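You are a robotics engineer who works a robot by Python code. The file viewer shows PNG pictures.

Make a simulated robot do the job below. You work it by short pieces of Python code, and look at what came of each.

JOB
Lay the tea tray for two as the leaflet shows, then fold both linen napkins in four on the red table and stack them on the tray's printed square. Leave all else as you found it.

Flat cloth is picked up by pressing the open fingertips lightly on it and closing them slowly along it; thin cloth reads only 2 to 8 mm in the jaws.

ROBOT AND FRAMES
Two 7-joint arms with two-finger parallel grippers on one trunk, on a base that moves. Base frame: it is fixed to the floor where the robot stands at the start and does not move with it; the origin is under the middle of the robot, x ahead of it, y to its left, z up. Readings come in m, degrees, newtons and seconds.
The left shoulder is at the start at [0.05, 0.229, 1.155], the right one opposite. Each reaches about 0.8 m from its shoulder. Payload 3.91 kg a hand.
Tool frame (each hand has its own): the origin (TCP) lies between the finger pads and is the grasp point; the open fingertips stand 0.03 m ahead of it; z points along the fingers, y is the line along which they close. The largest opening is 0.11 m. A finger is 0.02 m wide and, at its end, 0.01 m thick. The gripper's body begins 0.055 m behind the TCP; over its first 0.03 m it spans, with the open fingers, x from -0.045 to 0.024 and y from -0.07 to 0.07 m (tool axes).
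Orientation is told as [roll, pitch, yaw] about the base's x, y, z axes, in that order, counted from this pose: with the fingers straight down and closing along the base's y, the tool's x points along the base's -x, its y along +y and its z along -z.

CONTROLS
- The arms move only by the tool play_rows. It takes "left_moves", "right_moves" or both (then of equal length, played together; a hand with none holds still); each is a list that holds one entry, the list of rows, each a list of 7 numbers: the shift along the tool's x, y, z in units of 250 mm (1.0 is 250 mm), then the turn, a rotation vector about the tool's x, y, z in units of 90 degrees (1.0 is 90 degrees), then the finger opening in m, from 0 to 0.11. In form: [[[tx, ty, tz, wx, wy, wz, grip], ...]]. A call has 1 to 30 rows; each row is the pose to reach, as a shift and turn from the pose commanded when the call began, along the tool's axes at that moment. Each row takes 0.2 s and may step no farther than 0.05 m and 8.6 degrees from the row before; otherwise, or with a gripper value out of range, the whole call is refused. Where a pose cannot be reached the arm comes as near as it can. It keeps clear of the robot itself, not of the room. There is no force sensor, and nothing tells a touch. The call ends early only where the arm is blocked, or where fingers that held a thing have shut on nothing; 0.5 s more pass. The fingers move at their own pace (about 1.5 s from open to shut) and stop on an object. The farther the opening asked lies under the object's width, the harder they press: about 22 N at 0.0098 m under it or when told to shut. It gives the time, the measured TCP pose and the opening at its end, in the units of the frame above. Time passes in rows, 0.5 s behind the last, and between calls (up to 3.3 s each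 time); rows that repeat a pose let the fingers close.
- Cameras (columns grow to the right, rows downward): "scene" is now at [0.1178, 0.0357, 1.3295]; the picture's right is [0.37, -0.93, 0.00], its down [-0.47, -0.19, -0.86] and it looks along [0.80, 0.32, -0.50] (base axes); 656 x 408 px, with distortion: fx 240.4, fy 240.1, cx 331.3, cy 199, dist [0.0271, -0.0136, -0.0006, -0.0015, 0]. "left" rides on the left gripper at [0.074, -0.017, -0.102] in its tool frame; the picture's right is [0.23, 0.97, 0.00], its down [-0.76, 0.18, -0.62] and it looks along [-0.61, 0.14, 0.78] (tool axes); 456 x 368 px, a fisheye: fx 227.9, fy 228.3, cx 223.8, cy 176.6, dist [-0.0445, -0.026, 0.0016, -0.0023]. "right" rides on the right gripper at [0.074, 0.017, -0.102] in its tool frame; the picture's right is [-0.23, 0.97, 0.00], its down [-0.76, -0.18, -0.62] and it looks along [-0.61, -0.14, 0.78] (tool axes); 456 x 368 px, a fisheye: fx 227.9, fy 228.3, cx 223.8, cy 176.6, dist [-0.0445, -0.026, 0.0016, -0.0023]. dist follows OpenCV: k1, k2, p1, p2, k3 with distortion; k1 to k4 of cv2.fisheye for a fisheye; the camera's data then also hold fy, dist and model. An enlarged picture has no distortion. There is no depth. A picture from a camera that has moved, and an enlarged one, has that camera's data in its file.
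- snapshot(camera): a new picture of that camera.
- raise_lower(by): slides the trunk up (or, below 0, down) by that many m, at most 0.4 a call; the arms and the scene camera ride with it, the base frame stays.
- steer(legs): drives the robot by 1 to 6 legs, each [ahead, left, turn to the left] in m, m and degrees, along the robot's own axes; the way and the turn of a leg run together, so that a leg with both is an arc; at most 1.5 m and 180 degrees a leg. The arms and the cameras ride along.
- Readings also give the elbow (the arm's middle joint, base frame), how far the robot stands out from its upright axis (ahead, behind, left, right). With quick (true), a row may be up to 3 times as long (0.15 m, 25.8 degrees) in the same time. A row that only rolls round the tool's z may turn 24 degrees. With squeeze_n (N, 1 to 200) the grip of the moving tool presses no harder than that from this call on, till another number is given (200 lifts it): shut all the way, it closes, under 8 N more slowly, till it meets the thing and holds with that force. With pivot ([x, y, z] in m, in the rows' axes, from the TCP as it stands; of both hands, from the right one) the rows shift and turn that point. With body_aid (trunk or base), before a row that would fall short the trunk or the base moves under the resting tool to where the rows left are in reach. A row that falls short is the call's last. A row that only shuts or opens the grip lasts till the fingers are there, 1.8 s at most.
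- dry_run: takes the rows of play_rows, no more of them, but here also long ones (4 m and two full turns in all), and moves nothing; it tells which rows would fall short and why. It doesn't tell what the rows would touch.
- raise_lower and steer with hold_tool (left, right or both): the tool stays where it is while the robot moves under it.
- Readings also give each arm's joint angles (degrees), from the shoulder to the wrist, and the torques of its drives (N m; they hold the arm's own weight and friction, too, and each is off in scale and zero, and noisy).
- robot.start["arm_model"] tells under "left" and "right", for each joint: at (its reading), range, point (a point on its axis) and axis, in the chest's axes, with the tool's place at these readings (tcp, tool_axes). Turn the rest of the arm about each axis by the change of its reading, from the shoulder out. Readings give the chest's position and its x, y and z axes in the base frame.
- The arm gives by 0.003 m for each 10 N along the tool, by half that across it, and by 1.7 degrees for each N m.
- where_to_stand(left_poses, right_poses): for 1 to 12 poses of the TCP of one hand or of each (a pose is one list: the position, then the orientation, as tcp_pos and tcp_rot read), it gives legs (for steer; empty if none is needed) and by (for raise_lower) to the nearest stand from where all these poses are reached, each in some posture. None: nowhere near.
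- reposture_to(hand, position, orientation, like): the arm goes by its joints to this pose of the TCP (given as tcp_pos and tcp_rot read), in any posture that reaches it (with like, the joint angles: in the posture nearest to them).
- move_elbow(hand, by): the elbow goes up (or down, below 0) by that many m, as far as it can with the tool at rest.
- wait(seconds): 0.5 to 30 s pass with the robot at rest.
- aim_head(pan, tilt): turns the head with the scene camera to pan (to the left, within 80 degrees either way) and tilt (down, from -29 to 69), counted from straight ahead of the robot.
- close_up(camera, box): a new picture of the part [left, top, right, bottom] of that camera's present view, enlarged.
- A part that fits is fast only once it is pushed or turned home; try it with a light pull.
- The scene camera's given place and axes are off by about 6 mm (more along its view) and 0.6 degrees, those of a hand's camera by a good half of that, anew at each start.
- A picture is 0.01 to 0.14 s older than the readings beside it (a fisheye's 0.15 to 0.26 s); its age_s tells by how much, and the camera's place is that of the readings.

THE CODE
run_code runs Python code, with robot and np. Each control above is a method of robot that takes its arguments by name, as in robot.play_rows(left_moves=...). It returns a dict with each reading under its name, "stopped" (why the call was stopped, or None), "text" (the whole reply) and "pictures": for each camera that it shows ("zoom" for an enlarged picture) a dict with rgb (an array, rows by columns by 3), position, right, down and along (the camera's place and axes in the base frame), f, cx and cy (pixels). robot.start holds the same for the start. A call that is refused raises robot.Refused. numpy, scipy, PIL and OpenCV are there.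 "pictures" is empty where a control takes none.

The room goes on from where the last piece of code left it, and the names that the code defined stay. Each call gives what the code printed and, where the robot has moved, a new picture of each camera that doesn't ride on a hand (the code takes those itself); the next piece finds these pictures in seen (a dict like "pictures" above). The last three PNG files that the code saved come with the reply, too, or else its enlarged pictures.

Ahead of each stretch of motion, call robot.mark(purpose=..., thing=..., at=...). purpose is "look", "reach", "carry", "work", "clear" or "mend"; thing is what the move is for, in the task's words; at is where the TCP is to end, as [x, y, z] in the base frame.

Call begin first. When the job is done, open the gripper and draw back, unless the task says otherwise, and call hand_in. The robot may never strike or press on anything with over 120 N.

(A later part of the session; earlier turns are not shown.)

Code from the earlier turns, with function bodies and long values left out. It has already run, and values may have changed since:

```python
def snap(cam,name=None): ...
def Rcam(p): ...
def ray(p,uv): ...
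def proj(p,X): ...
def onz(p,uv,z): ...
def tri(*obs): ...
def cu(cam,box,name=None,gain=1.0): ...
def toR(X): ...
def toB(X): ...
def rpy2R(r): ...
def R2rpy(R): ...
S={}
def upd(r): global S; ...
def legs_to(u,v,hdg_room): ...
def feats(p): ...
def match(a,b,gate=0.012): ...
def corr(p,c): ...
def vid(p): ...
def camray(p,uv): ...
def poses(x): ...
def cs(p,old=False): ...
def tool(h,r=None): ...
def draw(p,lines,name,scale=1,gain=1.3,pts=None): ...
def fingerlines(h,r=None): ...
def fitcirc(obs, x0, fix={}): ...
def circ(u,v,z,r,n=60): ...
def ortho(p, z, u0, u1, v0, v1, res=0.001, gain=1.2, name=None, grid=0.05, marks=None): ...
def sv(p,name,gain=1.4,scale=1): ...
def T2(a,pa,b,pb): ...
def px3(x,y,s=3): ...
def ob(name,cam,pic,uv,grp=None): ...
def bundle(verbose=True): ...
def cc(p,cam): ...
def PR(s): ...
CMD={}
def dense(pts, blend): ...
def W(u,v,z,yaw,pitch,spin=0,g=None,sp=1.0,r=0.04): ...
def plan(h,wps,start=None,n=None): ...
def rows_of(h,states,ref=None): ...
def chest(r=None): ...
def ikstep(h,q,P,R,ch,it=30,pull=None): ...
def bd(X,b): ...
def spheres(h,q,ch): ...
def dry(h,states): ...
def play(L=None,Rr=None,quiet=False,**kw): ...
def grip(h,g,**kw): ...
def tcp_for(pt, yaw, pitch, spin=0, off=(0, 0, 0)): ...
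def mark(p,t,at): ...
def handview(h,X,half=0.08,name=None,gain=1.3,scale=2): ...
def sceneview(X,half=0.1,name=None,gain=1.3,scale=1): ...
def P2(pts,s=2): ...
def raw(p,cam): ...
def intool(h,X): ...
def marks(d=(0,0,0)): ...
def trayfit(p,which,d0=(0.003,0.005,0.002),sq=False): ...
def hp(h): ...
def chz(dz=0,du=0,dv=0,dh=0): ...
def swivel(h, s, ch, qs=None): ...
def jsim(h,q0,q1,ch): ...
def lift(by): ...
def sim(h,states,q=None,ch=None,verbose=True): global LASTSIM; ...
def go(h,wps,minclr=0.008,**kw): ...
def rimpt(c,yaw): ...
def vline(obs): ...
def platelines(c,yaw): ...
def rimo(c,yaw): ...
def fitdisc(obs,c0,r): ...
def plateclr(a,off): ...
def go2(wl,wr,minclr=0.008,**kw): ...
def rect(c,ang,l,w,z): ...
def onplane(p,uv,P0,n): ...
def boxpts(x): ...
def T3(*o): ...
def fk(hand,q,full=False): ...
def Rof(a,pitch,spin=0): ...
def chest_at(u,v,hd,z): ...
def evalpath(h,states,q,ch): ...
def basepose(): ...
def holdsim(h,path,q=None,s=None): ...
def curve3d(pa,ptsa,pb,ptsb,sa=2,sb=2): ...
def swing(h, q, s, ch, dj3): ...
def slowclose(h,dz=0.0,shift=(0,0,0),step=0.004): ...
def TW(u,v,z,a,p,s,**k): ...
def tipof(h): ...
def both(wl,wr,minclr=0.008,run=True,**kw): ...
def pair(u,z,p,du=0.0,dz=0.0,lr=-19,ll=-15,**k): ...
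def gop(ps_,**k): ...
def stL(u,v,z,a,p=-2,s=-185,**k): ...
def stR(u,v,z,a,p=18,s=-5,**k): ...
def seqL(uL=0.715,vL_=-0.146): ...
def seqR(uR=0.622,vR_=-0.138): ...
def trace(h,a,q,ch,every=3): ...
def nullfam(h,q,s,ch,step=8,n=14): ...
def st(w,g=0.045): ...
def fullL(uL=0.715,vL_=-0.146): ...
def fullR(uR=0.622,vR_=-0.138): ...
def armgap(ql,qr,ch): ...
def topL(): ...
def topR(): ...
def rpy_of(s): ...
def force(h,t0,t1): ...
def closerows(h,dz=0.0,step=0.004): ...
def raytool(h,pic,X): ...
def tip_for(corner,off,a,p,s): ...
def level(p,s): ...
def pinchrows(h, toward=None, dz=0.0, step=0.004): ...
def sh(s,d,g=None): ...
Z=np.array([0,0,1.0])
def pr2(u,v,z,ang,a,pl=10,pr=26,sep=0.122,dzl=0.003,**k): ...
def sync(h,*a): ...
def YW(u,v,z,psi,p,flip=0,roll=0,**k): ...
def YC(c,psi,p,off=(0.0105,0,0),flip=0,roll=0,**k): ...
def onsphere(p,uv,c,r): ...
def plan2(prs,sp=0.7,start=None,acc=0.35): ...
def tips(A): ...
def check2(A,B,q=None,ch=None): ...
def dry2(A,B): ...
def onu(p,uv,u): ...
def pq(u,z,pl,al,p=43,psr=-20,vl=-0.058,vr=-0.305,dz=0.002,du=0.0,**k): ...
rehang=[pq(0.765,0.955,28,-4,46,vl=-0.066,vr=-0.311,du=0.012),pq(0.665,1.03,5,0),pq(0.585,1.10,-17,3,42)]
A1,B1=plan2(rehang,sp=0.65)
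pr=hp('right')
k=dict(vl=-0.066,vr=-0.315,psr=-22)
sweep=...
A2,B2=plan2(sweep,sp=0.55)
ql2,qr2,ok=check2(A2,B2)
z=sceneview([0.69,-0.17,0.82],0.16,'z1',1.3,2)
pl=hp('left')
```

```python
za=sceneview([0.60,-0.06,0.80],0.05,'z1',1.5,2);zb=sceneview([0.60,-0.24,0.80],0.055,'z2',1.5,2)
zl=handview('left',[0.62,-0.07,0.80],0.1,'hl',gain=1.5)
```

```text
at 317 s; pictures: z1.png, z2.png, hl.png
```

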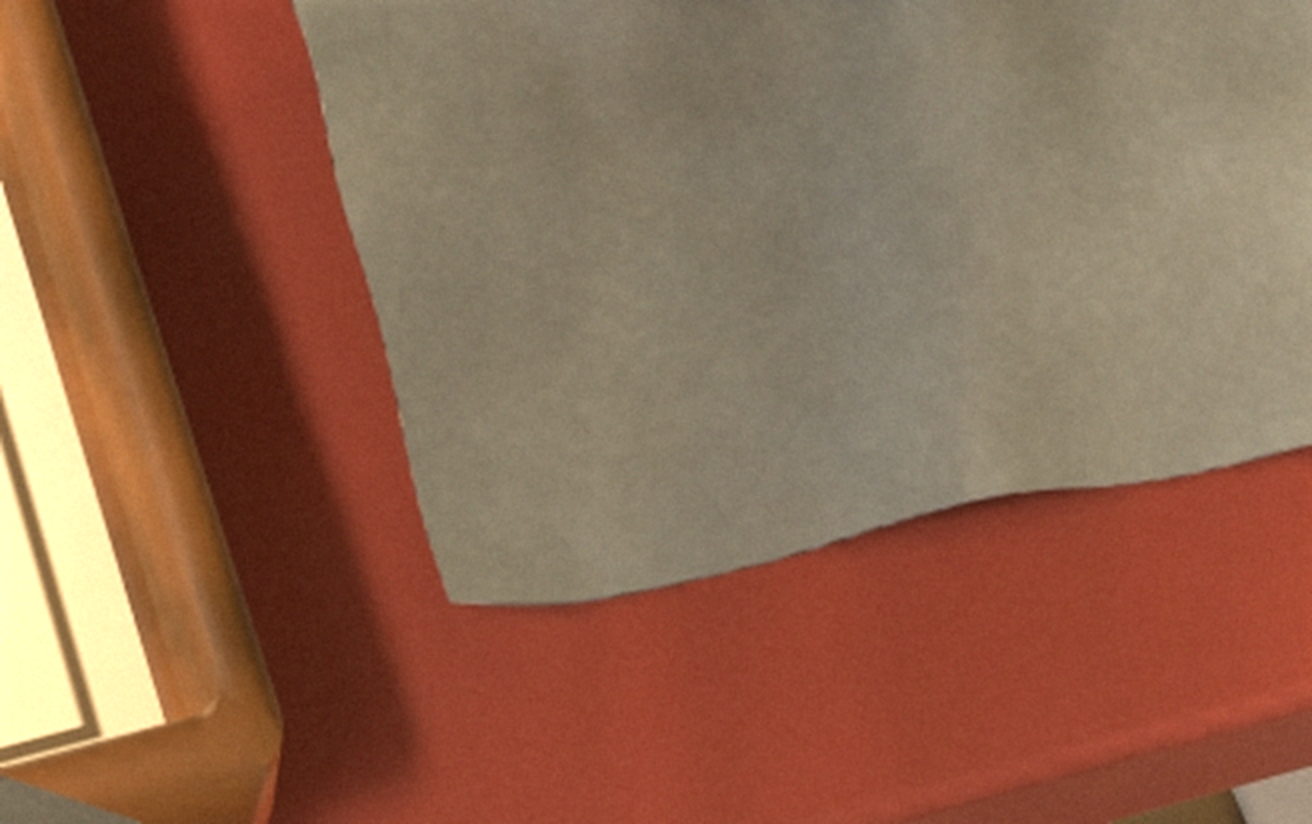

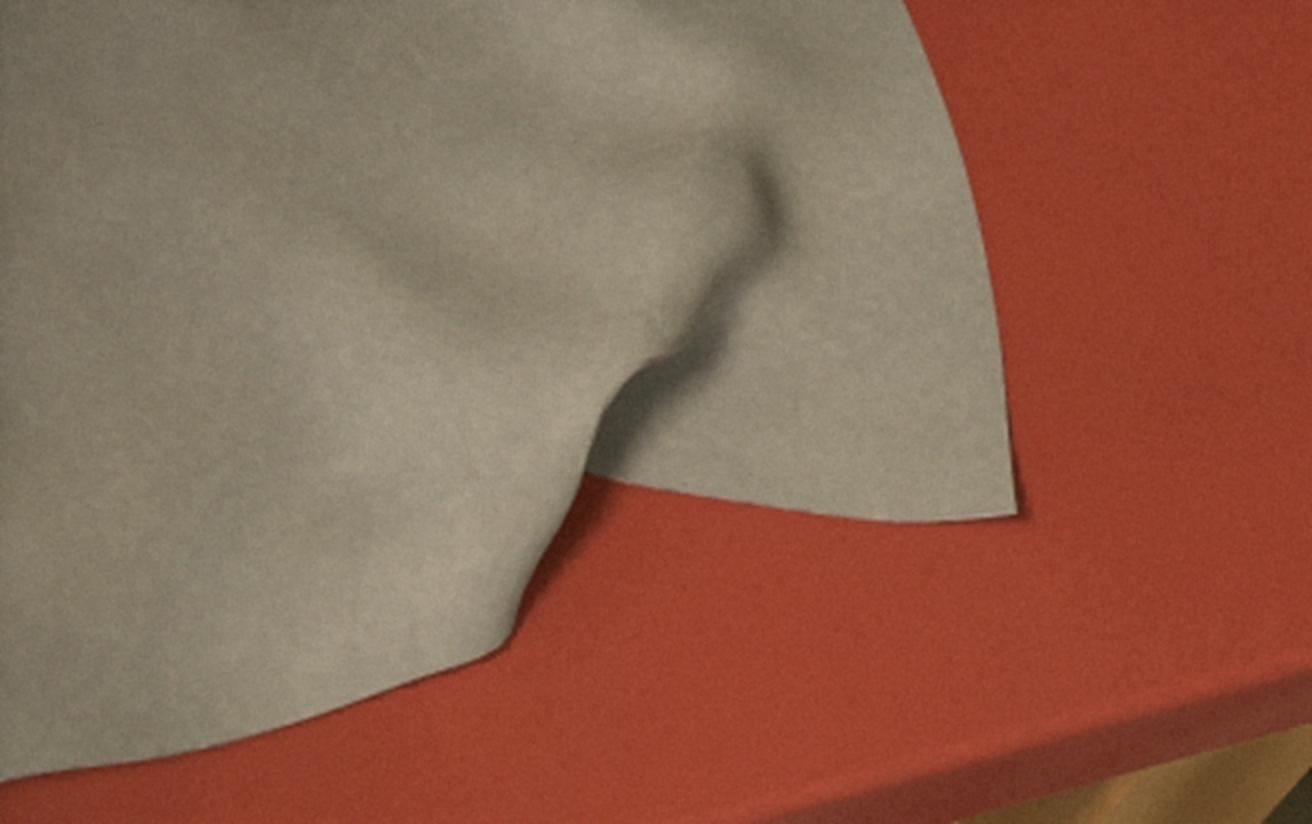

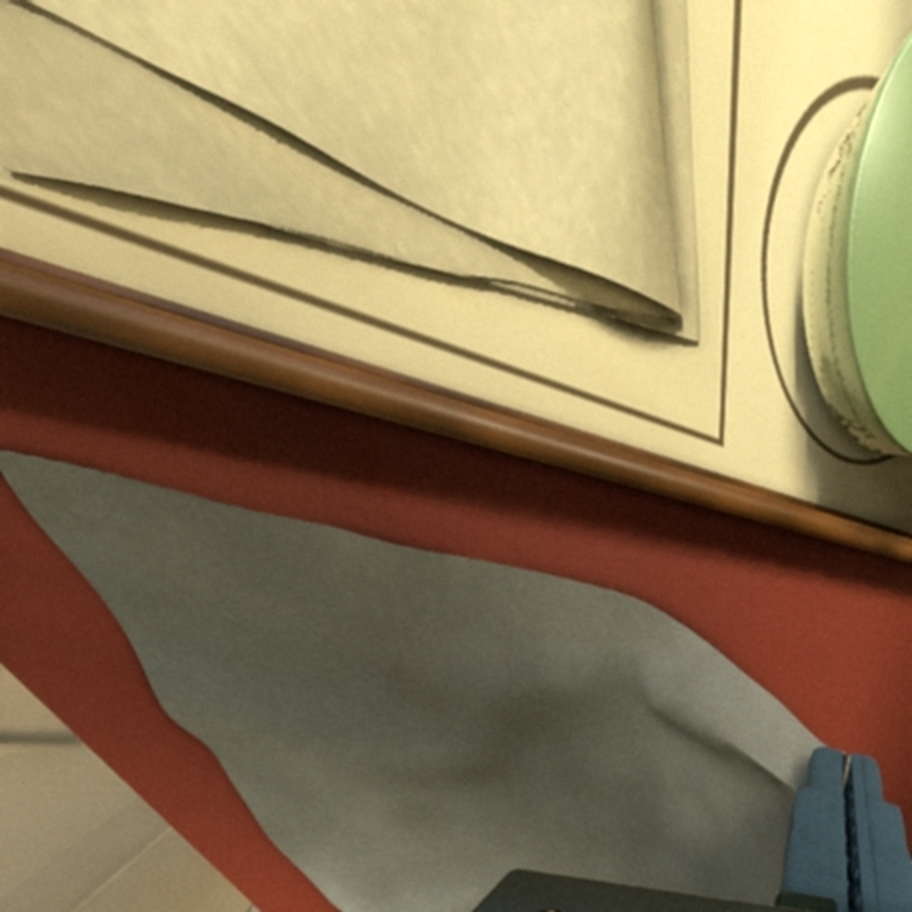

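```python
arc=[pq(0.745,0.918,27,0,43,vl=-0.063,vr=-0.312,psr=-21),pq(0.69,0.912,30,0,41,vl=-0.059,vr=-0.308,psr=-18),pq(0.637,0.875,34,0,39,vl=-0.055,vr=-0.304,psr=-14,du=0.004),pq(0.606,0.826,38,0,38,vl=-0.053,vr=-0.302,psr=-12,du=0.008)]
A3,B3=plan2(arc,sp=0.5);ql2,qr2,ok=check2(A3,B3);print(evalpath('right',B3,S['right_joint angles'],chest())[:5]);assert ok and dry2(A3,B3)
mark('work','grey linen napkin',A3[-1])
play(L=A3,Rr=B3)
z=sceneview([0.65,-0.17,0.81],0.13,'z1',1.3,2)
ortho(z,0.80,0.53,0.80,-0.38,0.04,0.0005,name='o1')
pl=hp('left');pr=hp('right');ortho(pr,0.80,0.53,0.80,-0.38,0.04,0.0005,name='o2')
```

```text
left n 11 err 0.0000 margin 10 q [  65.  -13. -120.   78.   36.  -84.   37.] elbow [0.583 0.191 1.142] {}
right n 11 err 0.0000 margin 37 q [ -8.  28.  -2. 104.  22. -55.   7.] elbow [ 0.176 -0.233  1.001] {}
gap (0.083, 'wrist', 'wrist') sep [0.249 0.249 0.249 0.249 0.249 0.249 0.249 0.249 0.249 0.249 0.249] True
(np.float64(0.0), 37, 4, np.float64(0.031), np.float64(0.288))
every row is in reach
left tcp [ 0.5952 -0.0538  0.852 ] err [-0.0003 -0.0008  0.0004] 0.2 w 0.0018 elb [0.582 0.195 1.136] [64.0, -12.3, -118.3, 78.1, 33.8, -85.0, 35.7]
right tcp [ 0.5872 -0.2977  0.8494] err [-0.0007  0.0005 -0.0002] 0.3 w 0.0018 elb [ 0.175 -0.233  1.001] [-8.4, 27.6, -2.5, 104.2, 22.7, -55.6, 7.2]
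at 319 s; pictures: scene, z1.png, o1.png, o2.png
```

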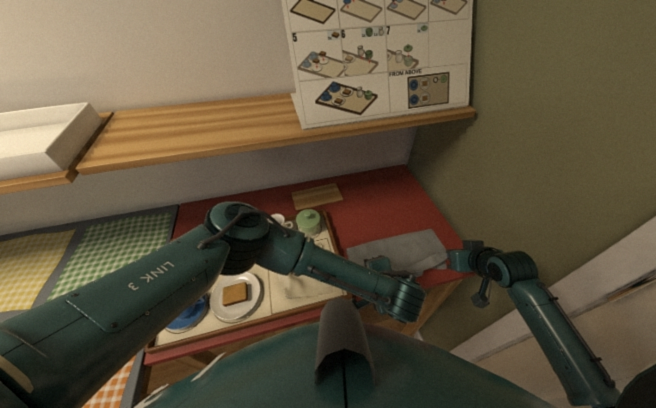

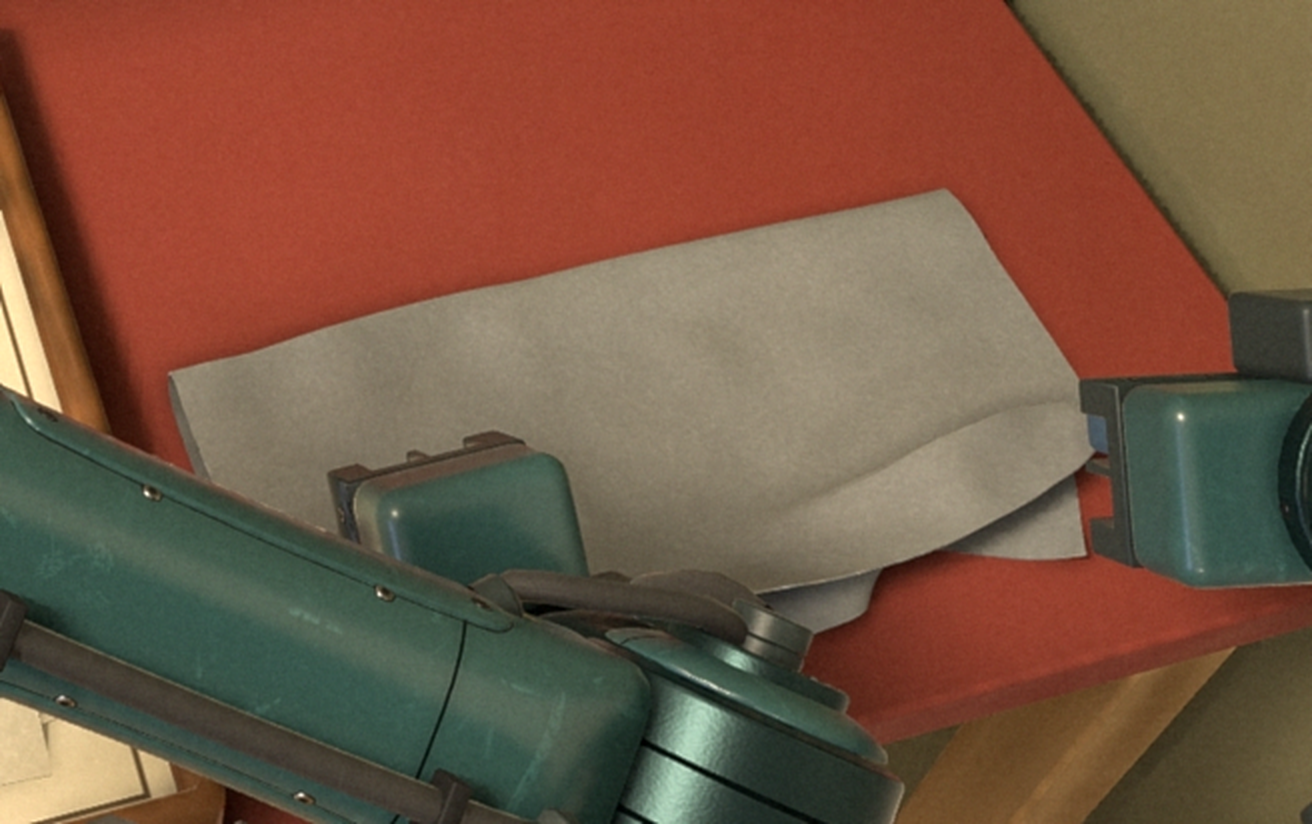

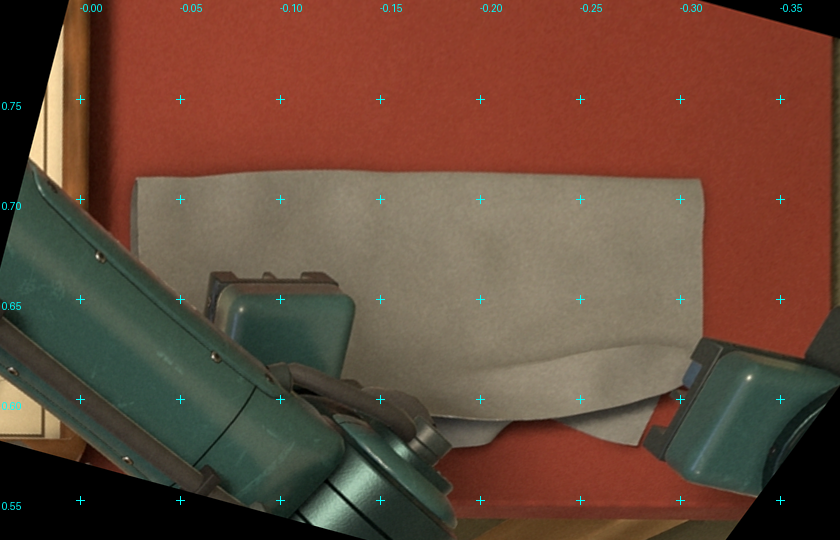

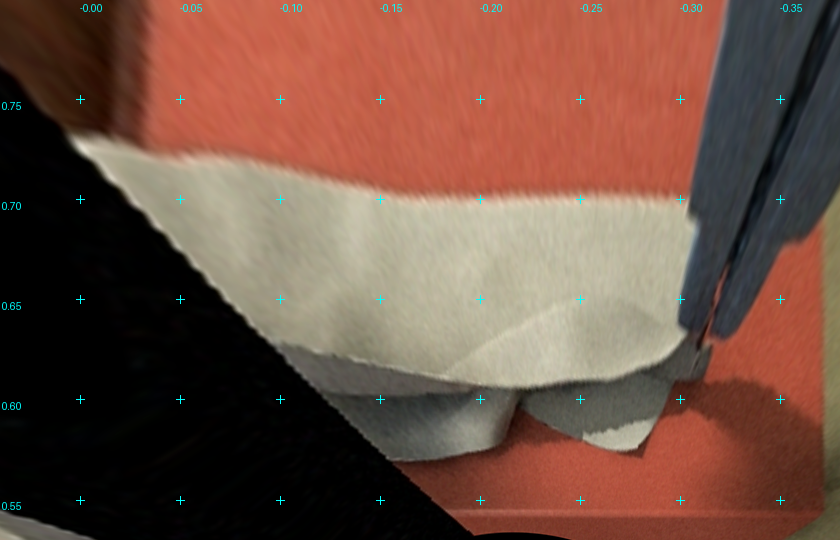

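```python
k=dict(vl=-0.053,vr=-0.302,psr=-12)
arc=[pq(0.66,0.875,36,0,38,du=0.004,**k),pq(0.705,0.903,34,0,39,**k),pq(0.655,0.868,36,0,38,du=0.004,**k),pq(0.621,0.826,38,0,38,du=0.006,**k),pq(0.617,0.816,40,0,38,du=0.006,dz=0.0,**k)]
A3,B3=plan2(arc[:2],sp=0.5);A4,B4=plan2(arc[2:],sp=0.4,start=(A3[-1],B3[-1]));A3=np.r_[A3,A4];B3=np.r_[B3,B4];ql2,qr2,ok=check2(A3,B3);assert ok and dry2(A3,B3)
mark('work','grey linen napkin',A3[-1])
play(L=A3,Rr=B3)
z=sceneview([0.65,-0.17,0.81],0.13,'z1',1.3,2)
ortho(z,0.80,0.53,0.80,-0.38,0.04,0.0005,name='o1')
pr=hp('right');ortho(pr,0.80,0.53,0.80,-0.38,0.04,0.0005,name='o2')
```

```text
left n 15 err 0.0000 margin 10 q [  63.  -13. -120.   75.   32.  -84.   36.] elbow [0.577 0.192 1.13 ] {}
right n 15 err 0.0000 margin 40 q [ -6.  27.  -4. 101.  22. -54.   7.] elbow [ 0.187 -0.231  0.998] {}
gap (0.101, 'wrist', 'wrist') sep [0.249 0.249 0.249 0.249 0.249 0.249 0.249 0.249 0.249 0.249 0.249 0.249
 0.249 0.249 0.249] True
every row is in reach
left tcp [ 0.6034 -0.0532  0.8396] err [-0.0003 -0.0002  0.0006] 0.2 w 0.0018 elb [0.575 0.195 1.126] [61.8, -12.6, -118.9, 74.7, 30.6, -84.2, 35.1]
right tcp [ 0.5991 -0.298   0.8399] err [0.0001 0.0002 0.0003] 0.1 w 0.0018 elb [ 0.188 -0.233  0.998] [-6.0, 27.0, -4.2, 100.7, 22.0, -54.1, 7.2]
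at 323 s; pictures: scene, z1.png, o1.png, o2.png
```

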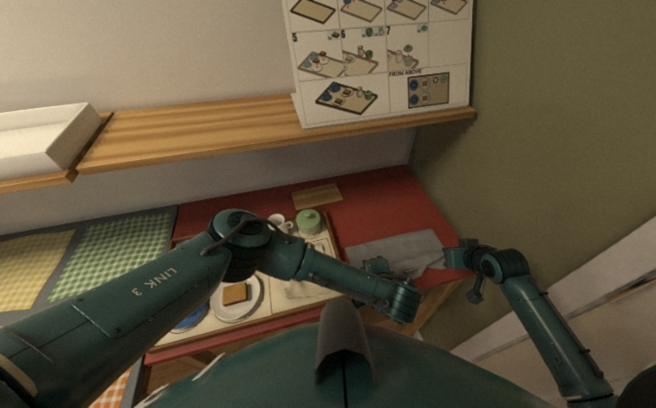

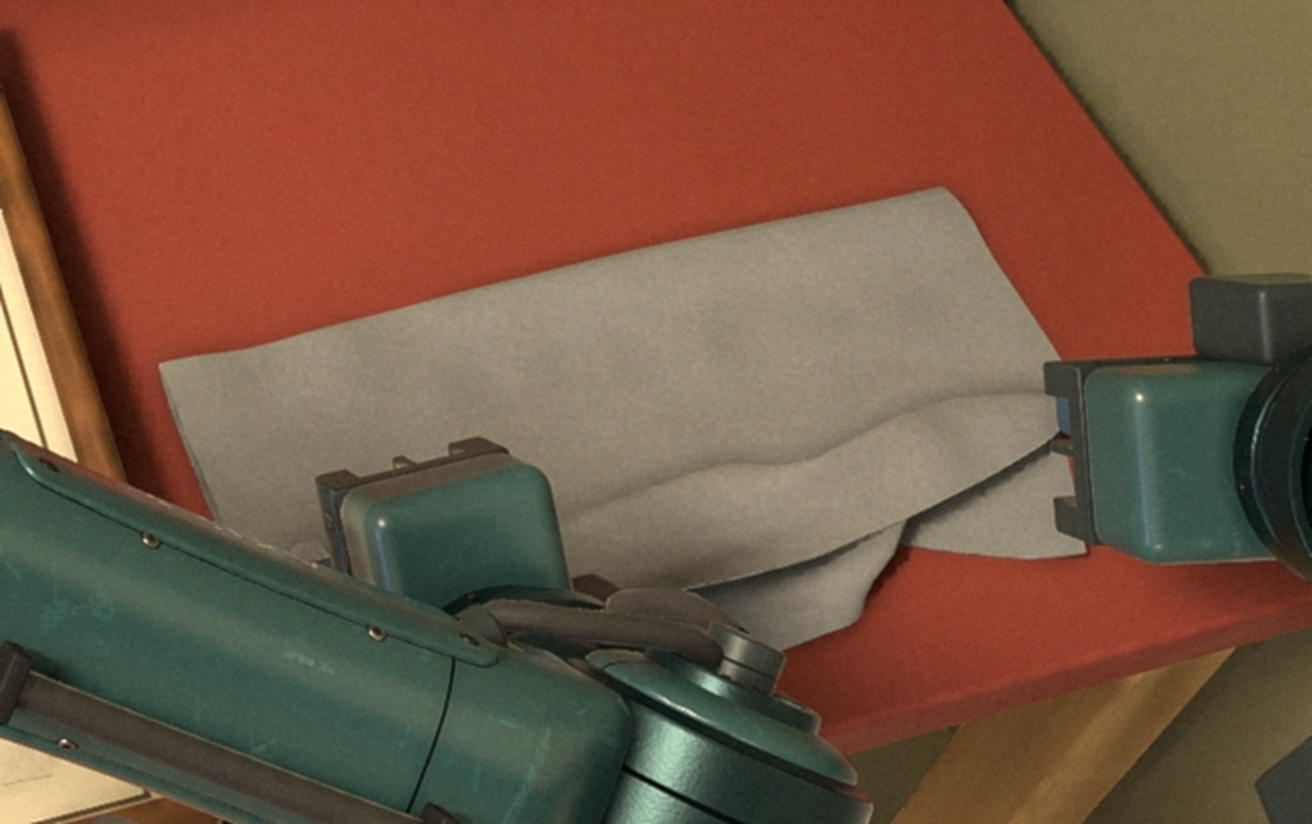

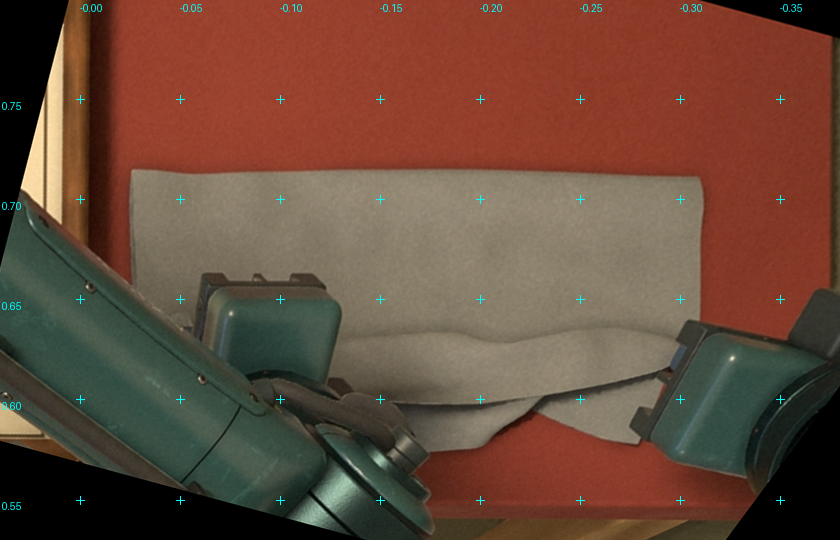

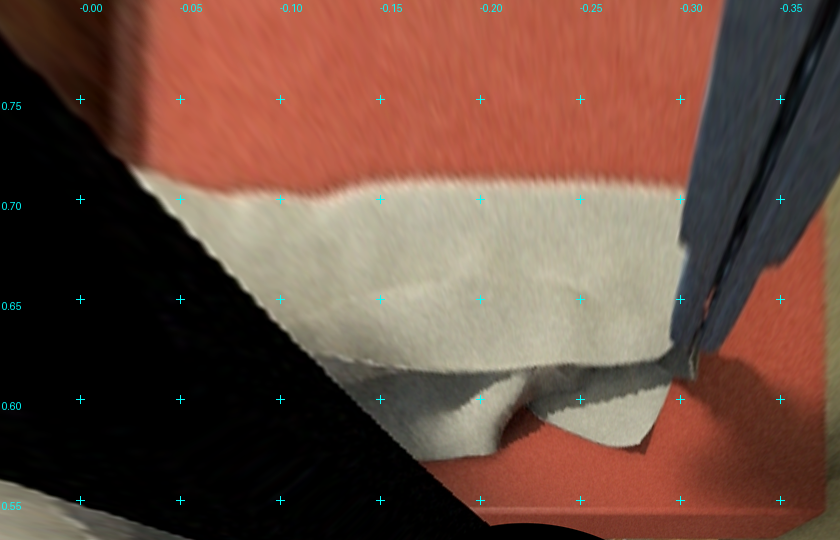

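```python
mark('clear','grey linen napkin',[0.57,-0.28,0.88])
def along(s,d): return toR(Rof(*s[3:6])[:,2])*d
l0=sh(CMD['left'],Z*0.002,0.013);r0=sh(CMD['right'],Z*-0.002,0.014);l1=sh(l0,Z*0.001,0.016);r1=sh(r0,Z*-0.001,0.02)
l2=sh(l1,along(l1,-0.04));r2=sh(r1,along(r1,-0.025)+Z*0.01)
prs=[(W(*l2[:6]),W(*r2[:6])),(TW(0.63,-0.06,0.90,-6,25,-110,g=0.03),YW(0.585,-0.285,0.865,-10,33,g=0.02))]
A4,B4=plan2(prs,sp=0.6,start=(l1,r1));A4=np.r_[[l0,l1],A4];B4=np.r_[[r0,r1],B4];ql2,qr2,ok=check2(A4,B4);assert ok and dry2(A4,B4)
play(L=A4,Rr=B4)
z=sceneview([0.65,-0.17,0.81],0.13,'z1',1.3,2)
pl=hp('left');ortho(pl,0.804,0.53,0.80,-0.38,0.04,0.0005,name='o1',gain=1.4)
pr=hp('right');ortho(pr,0.80,0.53,0.80,-0.38,0.04,0.0005,name='o2')
```

```text
left n 11 err 0.0000 margin 10 q [  75.   -3. -108.   90.   49.  -78.    7.] elbow [0.626 0.235 1.19 ] {}
right n 11 err 0.0001 margin 30 q [ -9.  31.  -2. 114.  26. -68.  10.] elbow [ 0.169 -0.25   1.011] {}
gap (0.097, 'wrist', 'wrist') sep [0.249 0.249 0.248 0.247 0.243 0.239 0.237 0.235 0.233 0.232 0.232] True
every row is in reach
left tcp [ 0.6173 -0.058   0.9276] err [-0.0001 -0.0011  0.0006] 0.3 w 0.0288 elb [0.625 0.237 1.186] [74.1, -2.4, -107.1, 89.9, 47.3, -78.9, 6.4]
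right tcp [ 0.5692 -0.2824  0.8905] err [ 0.0003 -0.0002  0.0003] 0.2 w 0.0198 elb [ 0.169 -0.251  1.011] [-9.0, 31.5, -1.9, 114.0, 26.0, -67.9, 9.8]
at 325 s; pictures: scene, z1.png, o1.png, o2.png
```

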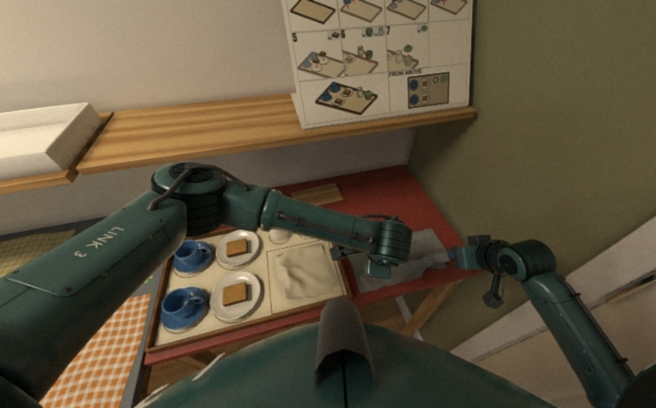

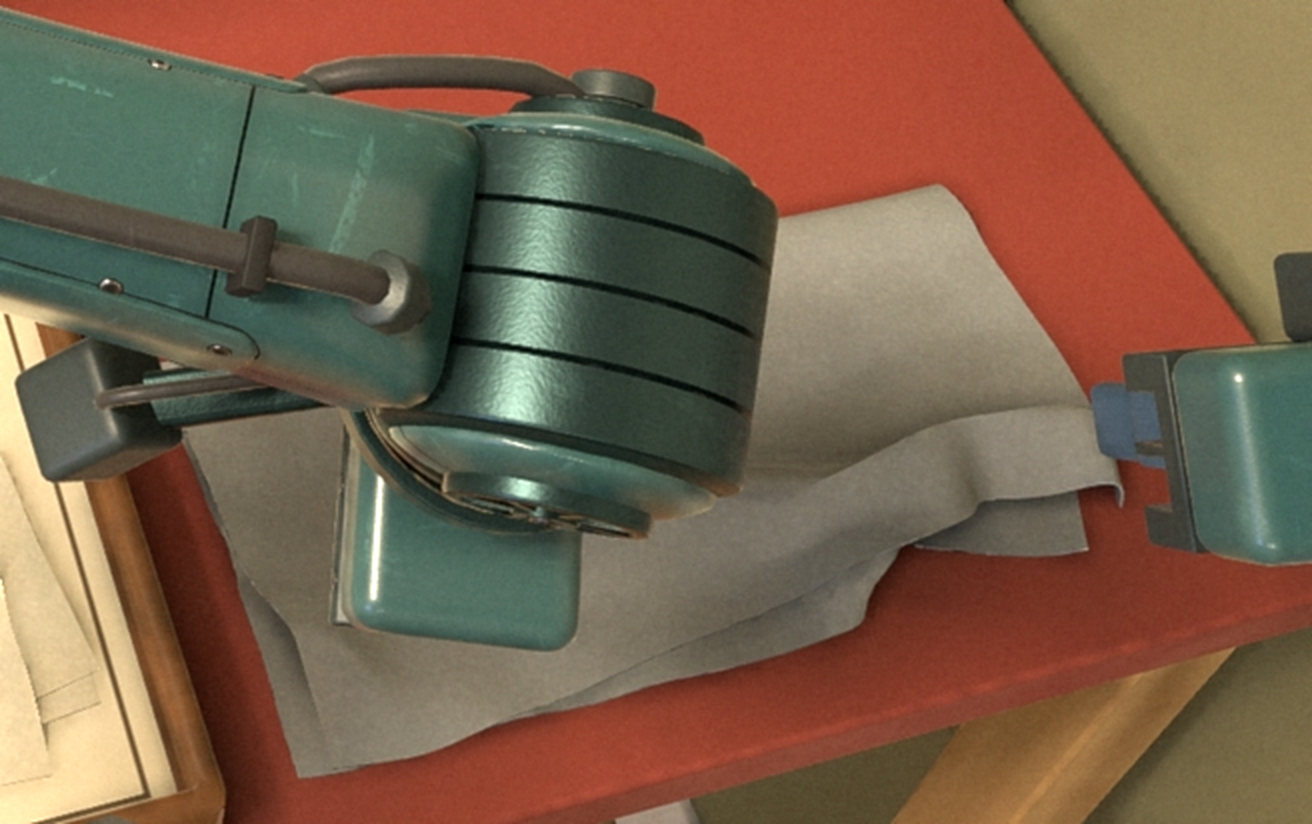

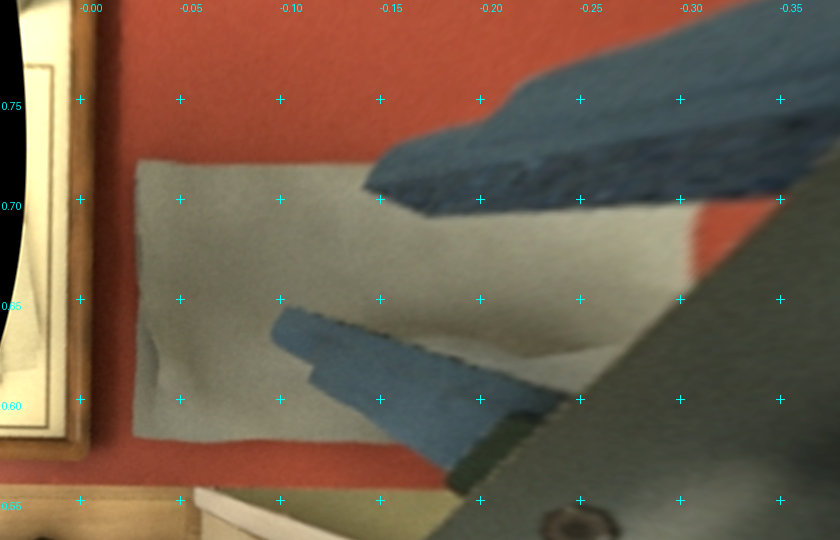

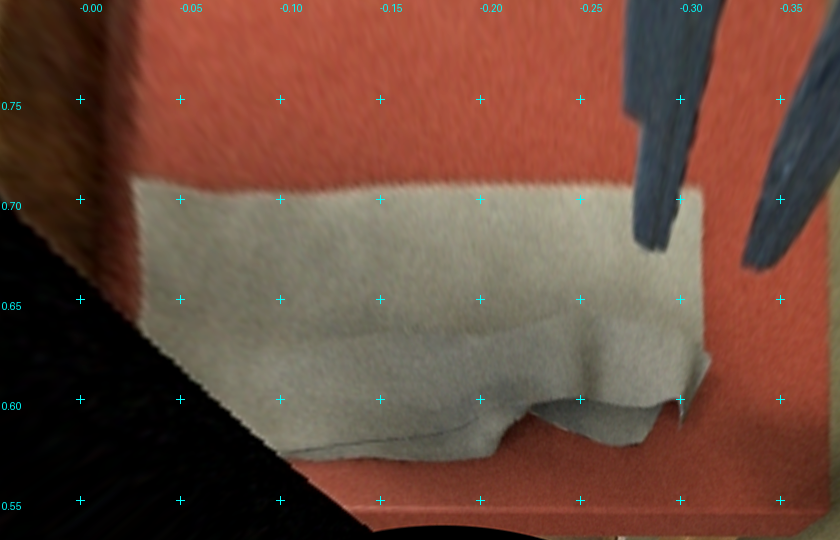

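```python
zr=handview('right',[0.59,-0.26,0.80],0.06);ortho(zr,0.799,0.555,0.635,-0.325,-0.195,0.00015,name='o1',grid=0.01,gain=1.3)
print(toR(onz(z,px3(1087,550,2),0.80)))
```

```text
[ 0.5788 -0.2795  0.8   ]
at 325 s; pictures: o1.png
```

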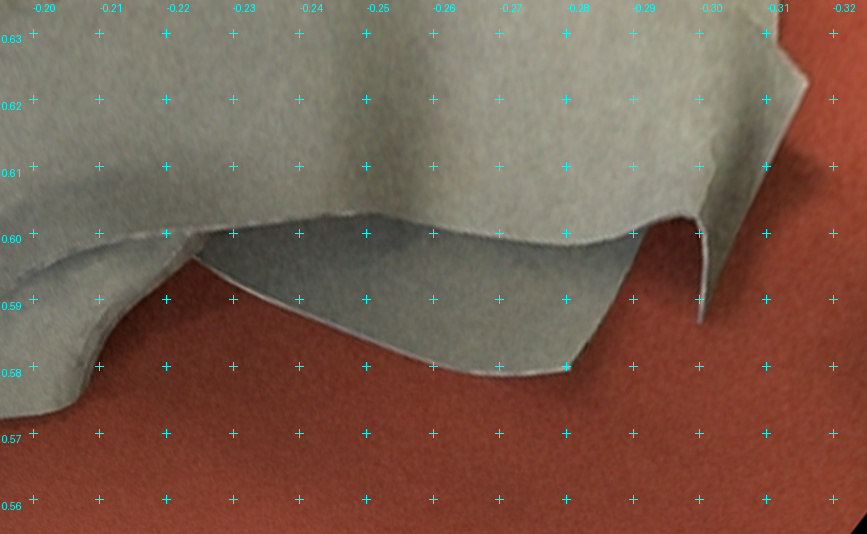

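```python
c0=np.array([0.5835,-0.268,0.7972]);c1=np.array([0.576,-0.297,0.7972])
mark('work','grey linen napkin',c1+[-0.01,0,0.03])
w=[YC(c0+[-0.014,-0.002,0.014],-16,42,g=0.0,r=0.006,sp=0.6),YC(c0+[-0.002,0,0.003],-16,42,sp=0.3,r=0.002),YC(c0,-16,42,sp=0.2)]
go('right',w)
P,R=tool('right');print(toR(P+R@[0.0105,0,0.03]))
zr=handview('right',[0.585,-0.27,0.80],0.05,'hr',gain=1.4)
```

```text
right n 5 err 0.0000 margin 30 q [-14.  21.  -4. 106.  10. -48.  14.] elbow [ 0.152 -0.193  0.99 ] {}
right tcp [ 0.5721 -0.2644  0.8289] err [0.0004 0.0002 0.0024] 0.2 w 0.0 elb [ 0.153 -0.19   0.99 ] [-14.4, 20.3, -3.0, 106.2, 10.3, -48.5, 12.6]
[ 0.584  -0.2678  0.7996]
at 327 s; pictures: scene, hr.png
```

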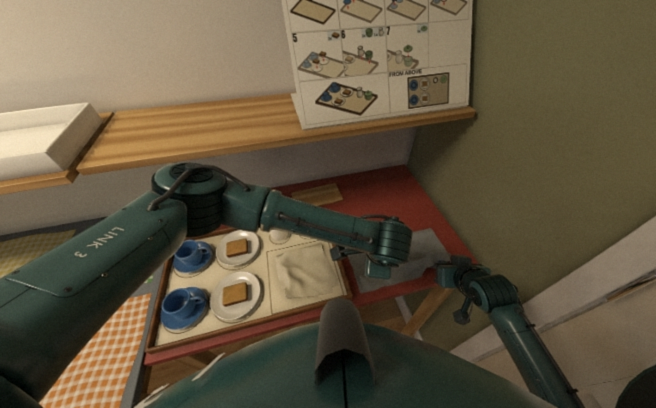

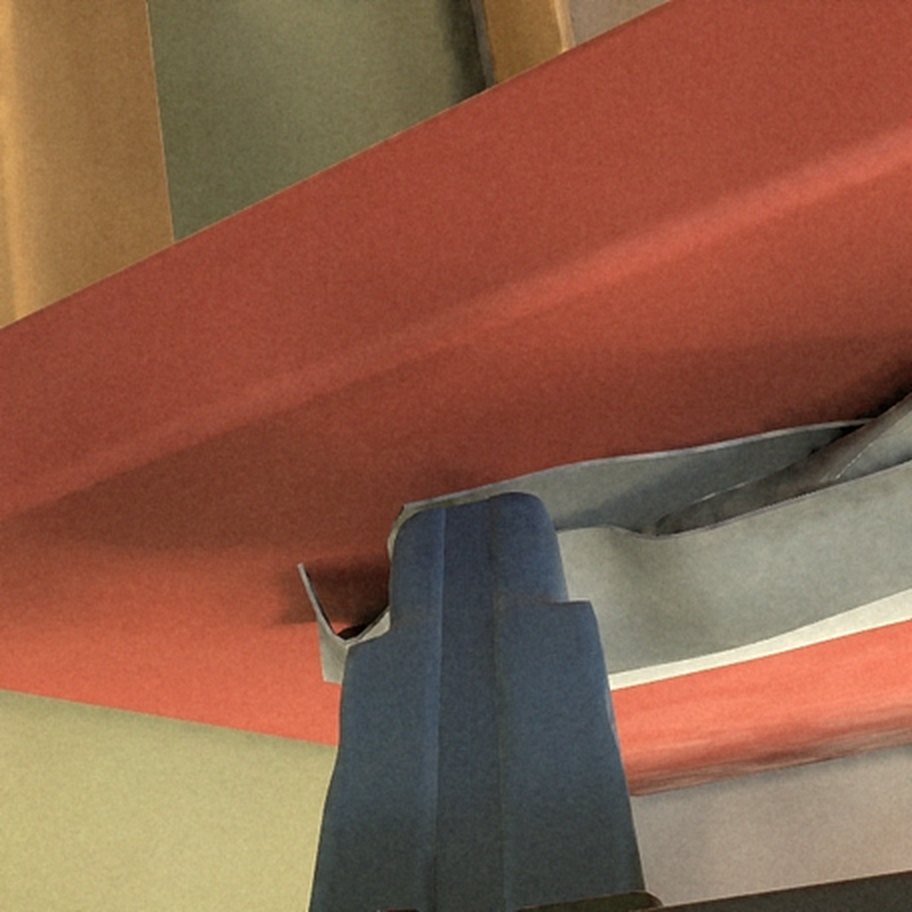

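```python
c1=np.array([0.578,-0.297,0.7972])
go('right',[YC(c1,-4,42,sp=0.2)])
zr=handview('right',[0.59,-0.27,0.80],0.06,'hr',gain=1.4)
z=sceneview([0.62,-0.22,0.81],0.08,'z1',1.3,2)
```

```text
right n 8 err 0.0000 margin 39 q [-14.  35.  -6. 102.  32. -40.   1.] elbow [ 0.145 -0.26   1.024] {}
right tcp [ 0.5668 -0.2953  0.8284] err [0.001  0.0008 0.0019] 0.3 w 0.0 elb [ 0.145 -0.259  1.023] [-14.0, 34.8, -5.6, 101.9, 31.5, -40.6, 1.2]
at 329 s; pictures: scene, hr.png, z1.png
```

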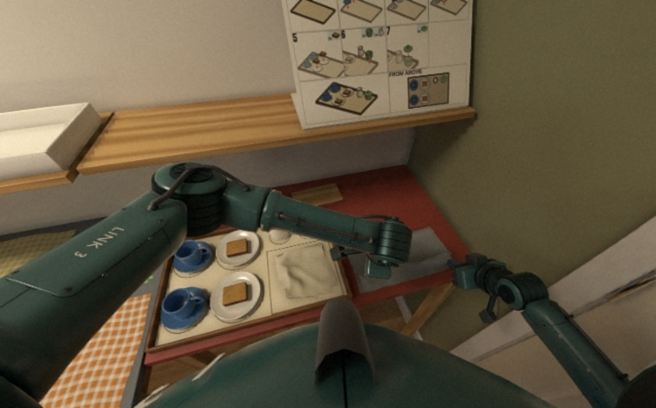

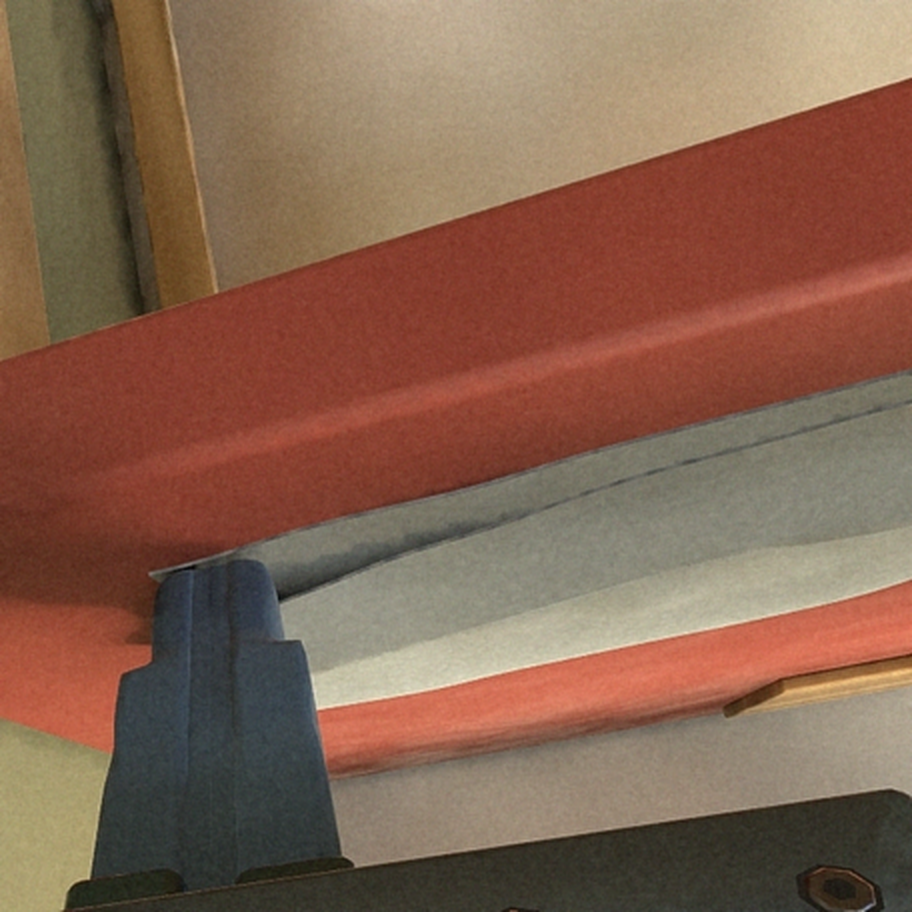

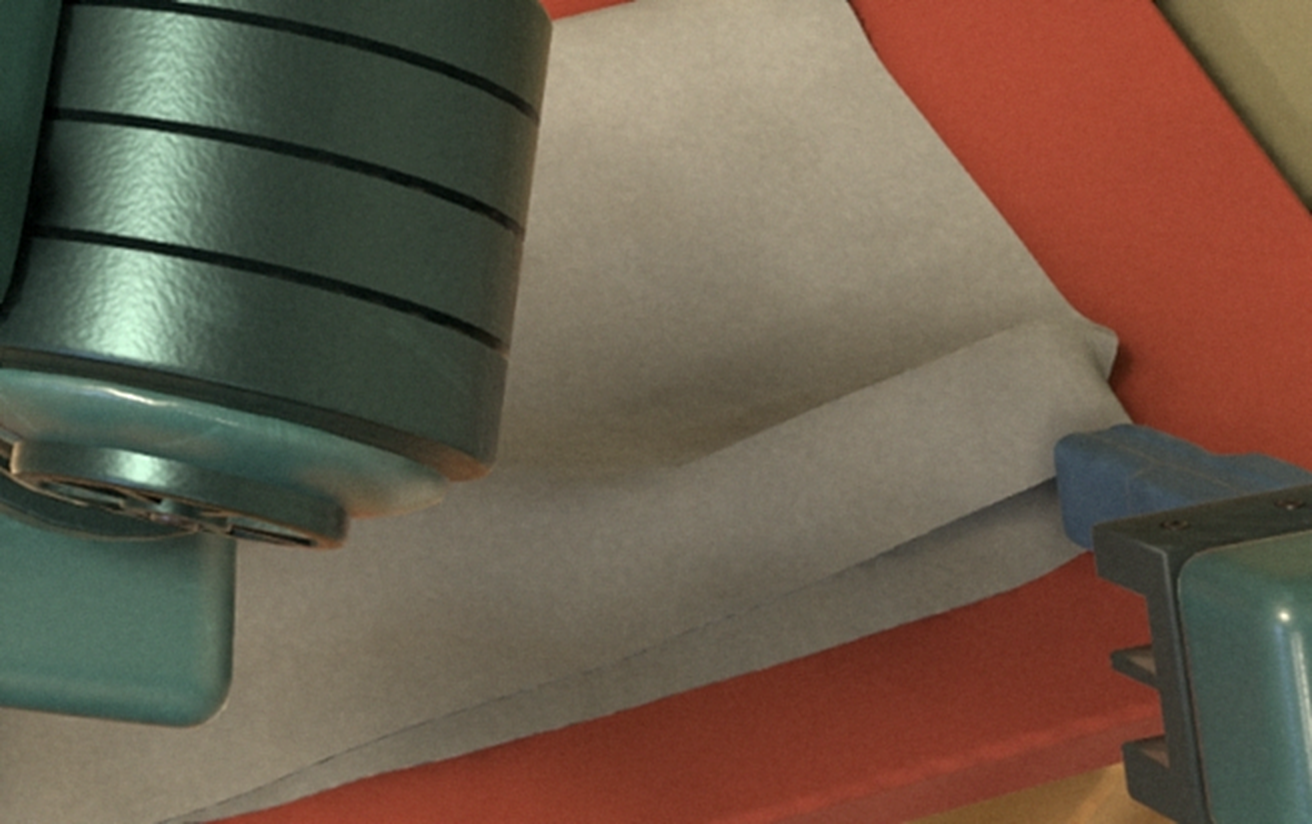

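```python
prs=[(TW(0.64,-0.068,0.90,-6,24,-116,g=0.03),YC(c1+[-0.006,0,0.025],-5,41,g=0.0)),(TW(0.70,-0.12,0.875,-8,14,-170,g=0.044),YW(0.585,-0.275,0.865,-8,33,g=0.04))]
A4,B4=plan2(prs,sp=0.8);ql2,qr2,ok=check2(A4,B4);ok&=dry2(A4,B4)
F=(0.227,0.098,-29.5,1.2763);b0=basepose();path=[b0+(np.array(F)-b0)*t for t in np.linspace(0,1,8)[1:]];chF=chest_at(*F)
ql3=holdsim('left',path,q=ql2,s=A4[-1]);qr3=holdsim('right',path,q=qr2,s=B4[-1])
a=plan('left',[stL(0.714,-0.168,0.83,0,6,-180),stL(0.714,-0.168,0.802,0,6,-180)],start=A4[-1]);sim('left',a,q=ql3,ch=chF)
if ok:
    mark('reach','grey linen napkin',[0.71,-0.168,0.835])
    play(L=A4,Rr=B4)
    r=upd(robot.steer(legs=legs_to(*F[:3]),hold_tool='both'))
    for h in('left','right'): sync(h)
    print(basepose(),CMD,toR(S['right_elbow']),S['left_joint angles'],S['right_joint angles'])
    z=sceneview([0.65,-0.17,0.81],0.13,'z1',1.3,2)
    ortho(z,0.80,0.53,0.80,-0.38,0.04,0.0005,name='o1')
    pl=hp('left');ortho(pl,0.804,0.53,0.80,-0.38,0.04,0.0005,name='o2',gain=1.4)
```

```text
left n 12 err 0.0001 margin 11 q [  75.  -12. -108.   55.   71.  -61.  -80.] elbow [0.603 0.188 1.193] {}
right n 12 err 0.0001 margin 29 q [ -9.  35.  -6. 115.  27. -66.  13.] elbow [ 0.167 -0.266  1.022] {}
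gap (0.072, 'body', 'body') sep [0.256 0.248 0.241 0.235 0.228 0.222 0.217 0.211 0.205 0.2   0.195 0.193] True
every row is in reach
left q [  80.   15. -111.   82.   65.  -60.  -63.] elbow [0.674 0.181 1.215] clr 0.500 mg 15 e 0.0000
right q [ 11.  21. -26. 104.  20. -72.   8.] elbow [ 0.171 -0.251  0.992] clr 0.054 mg 31 e 0.0000
left n 5 err 0.0000 margin 16 q [  68.   -7. -108.   34.   83.  -62. -103.] elbow [0.599 0.085 1.155] {}
left tcp [ 0.6931 -0.1167  0.9043] err [ 0.0003 -0.0009  0.0005] 0.1 w 0.0428 elb [0.603 0.189 1.191] [74.5, -12.3, -107.5, 54.9, 70.2, -61.4, -79.7]
right tcp [ 0.5684 -0.2722  0.8905] err [-0.0004  0.0005  0.0003] 0.4 w 0.0405 elb [ 0.166 -0.267  1.023] [-9.1, 35.4, -5.5, 114.7, 27.4, -65.7, 12.7]
[  0.2294   0.0978 -29.3982   1.2762] {'left': array([   0.6929,   -0.1145,    0.9045,   -8.12  ,   14.1476, -169.8438,
          0.044 ]), 'right': array([ 0.5691, -0.2709,  0.8904, -4.356 , 32.7437, -6.8901,  0.04  ])} [ 0.1715 -0.2523  0.992 ] [79.7, 15.4, -111.2, 82.8, 64.8, -60.8, -62.5] [10.6, 21.2, -25.8, 105.1, 19.5, -71.9, 9.0]
at 334 s; pictures: scene, z1.png, o1.png, o2.png
```

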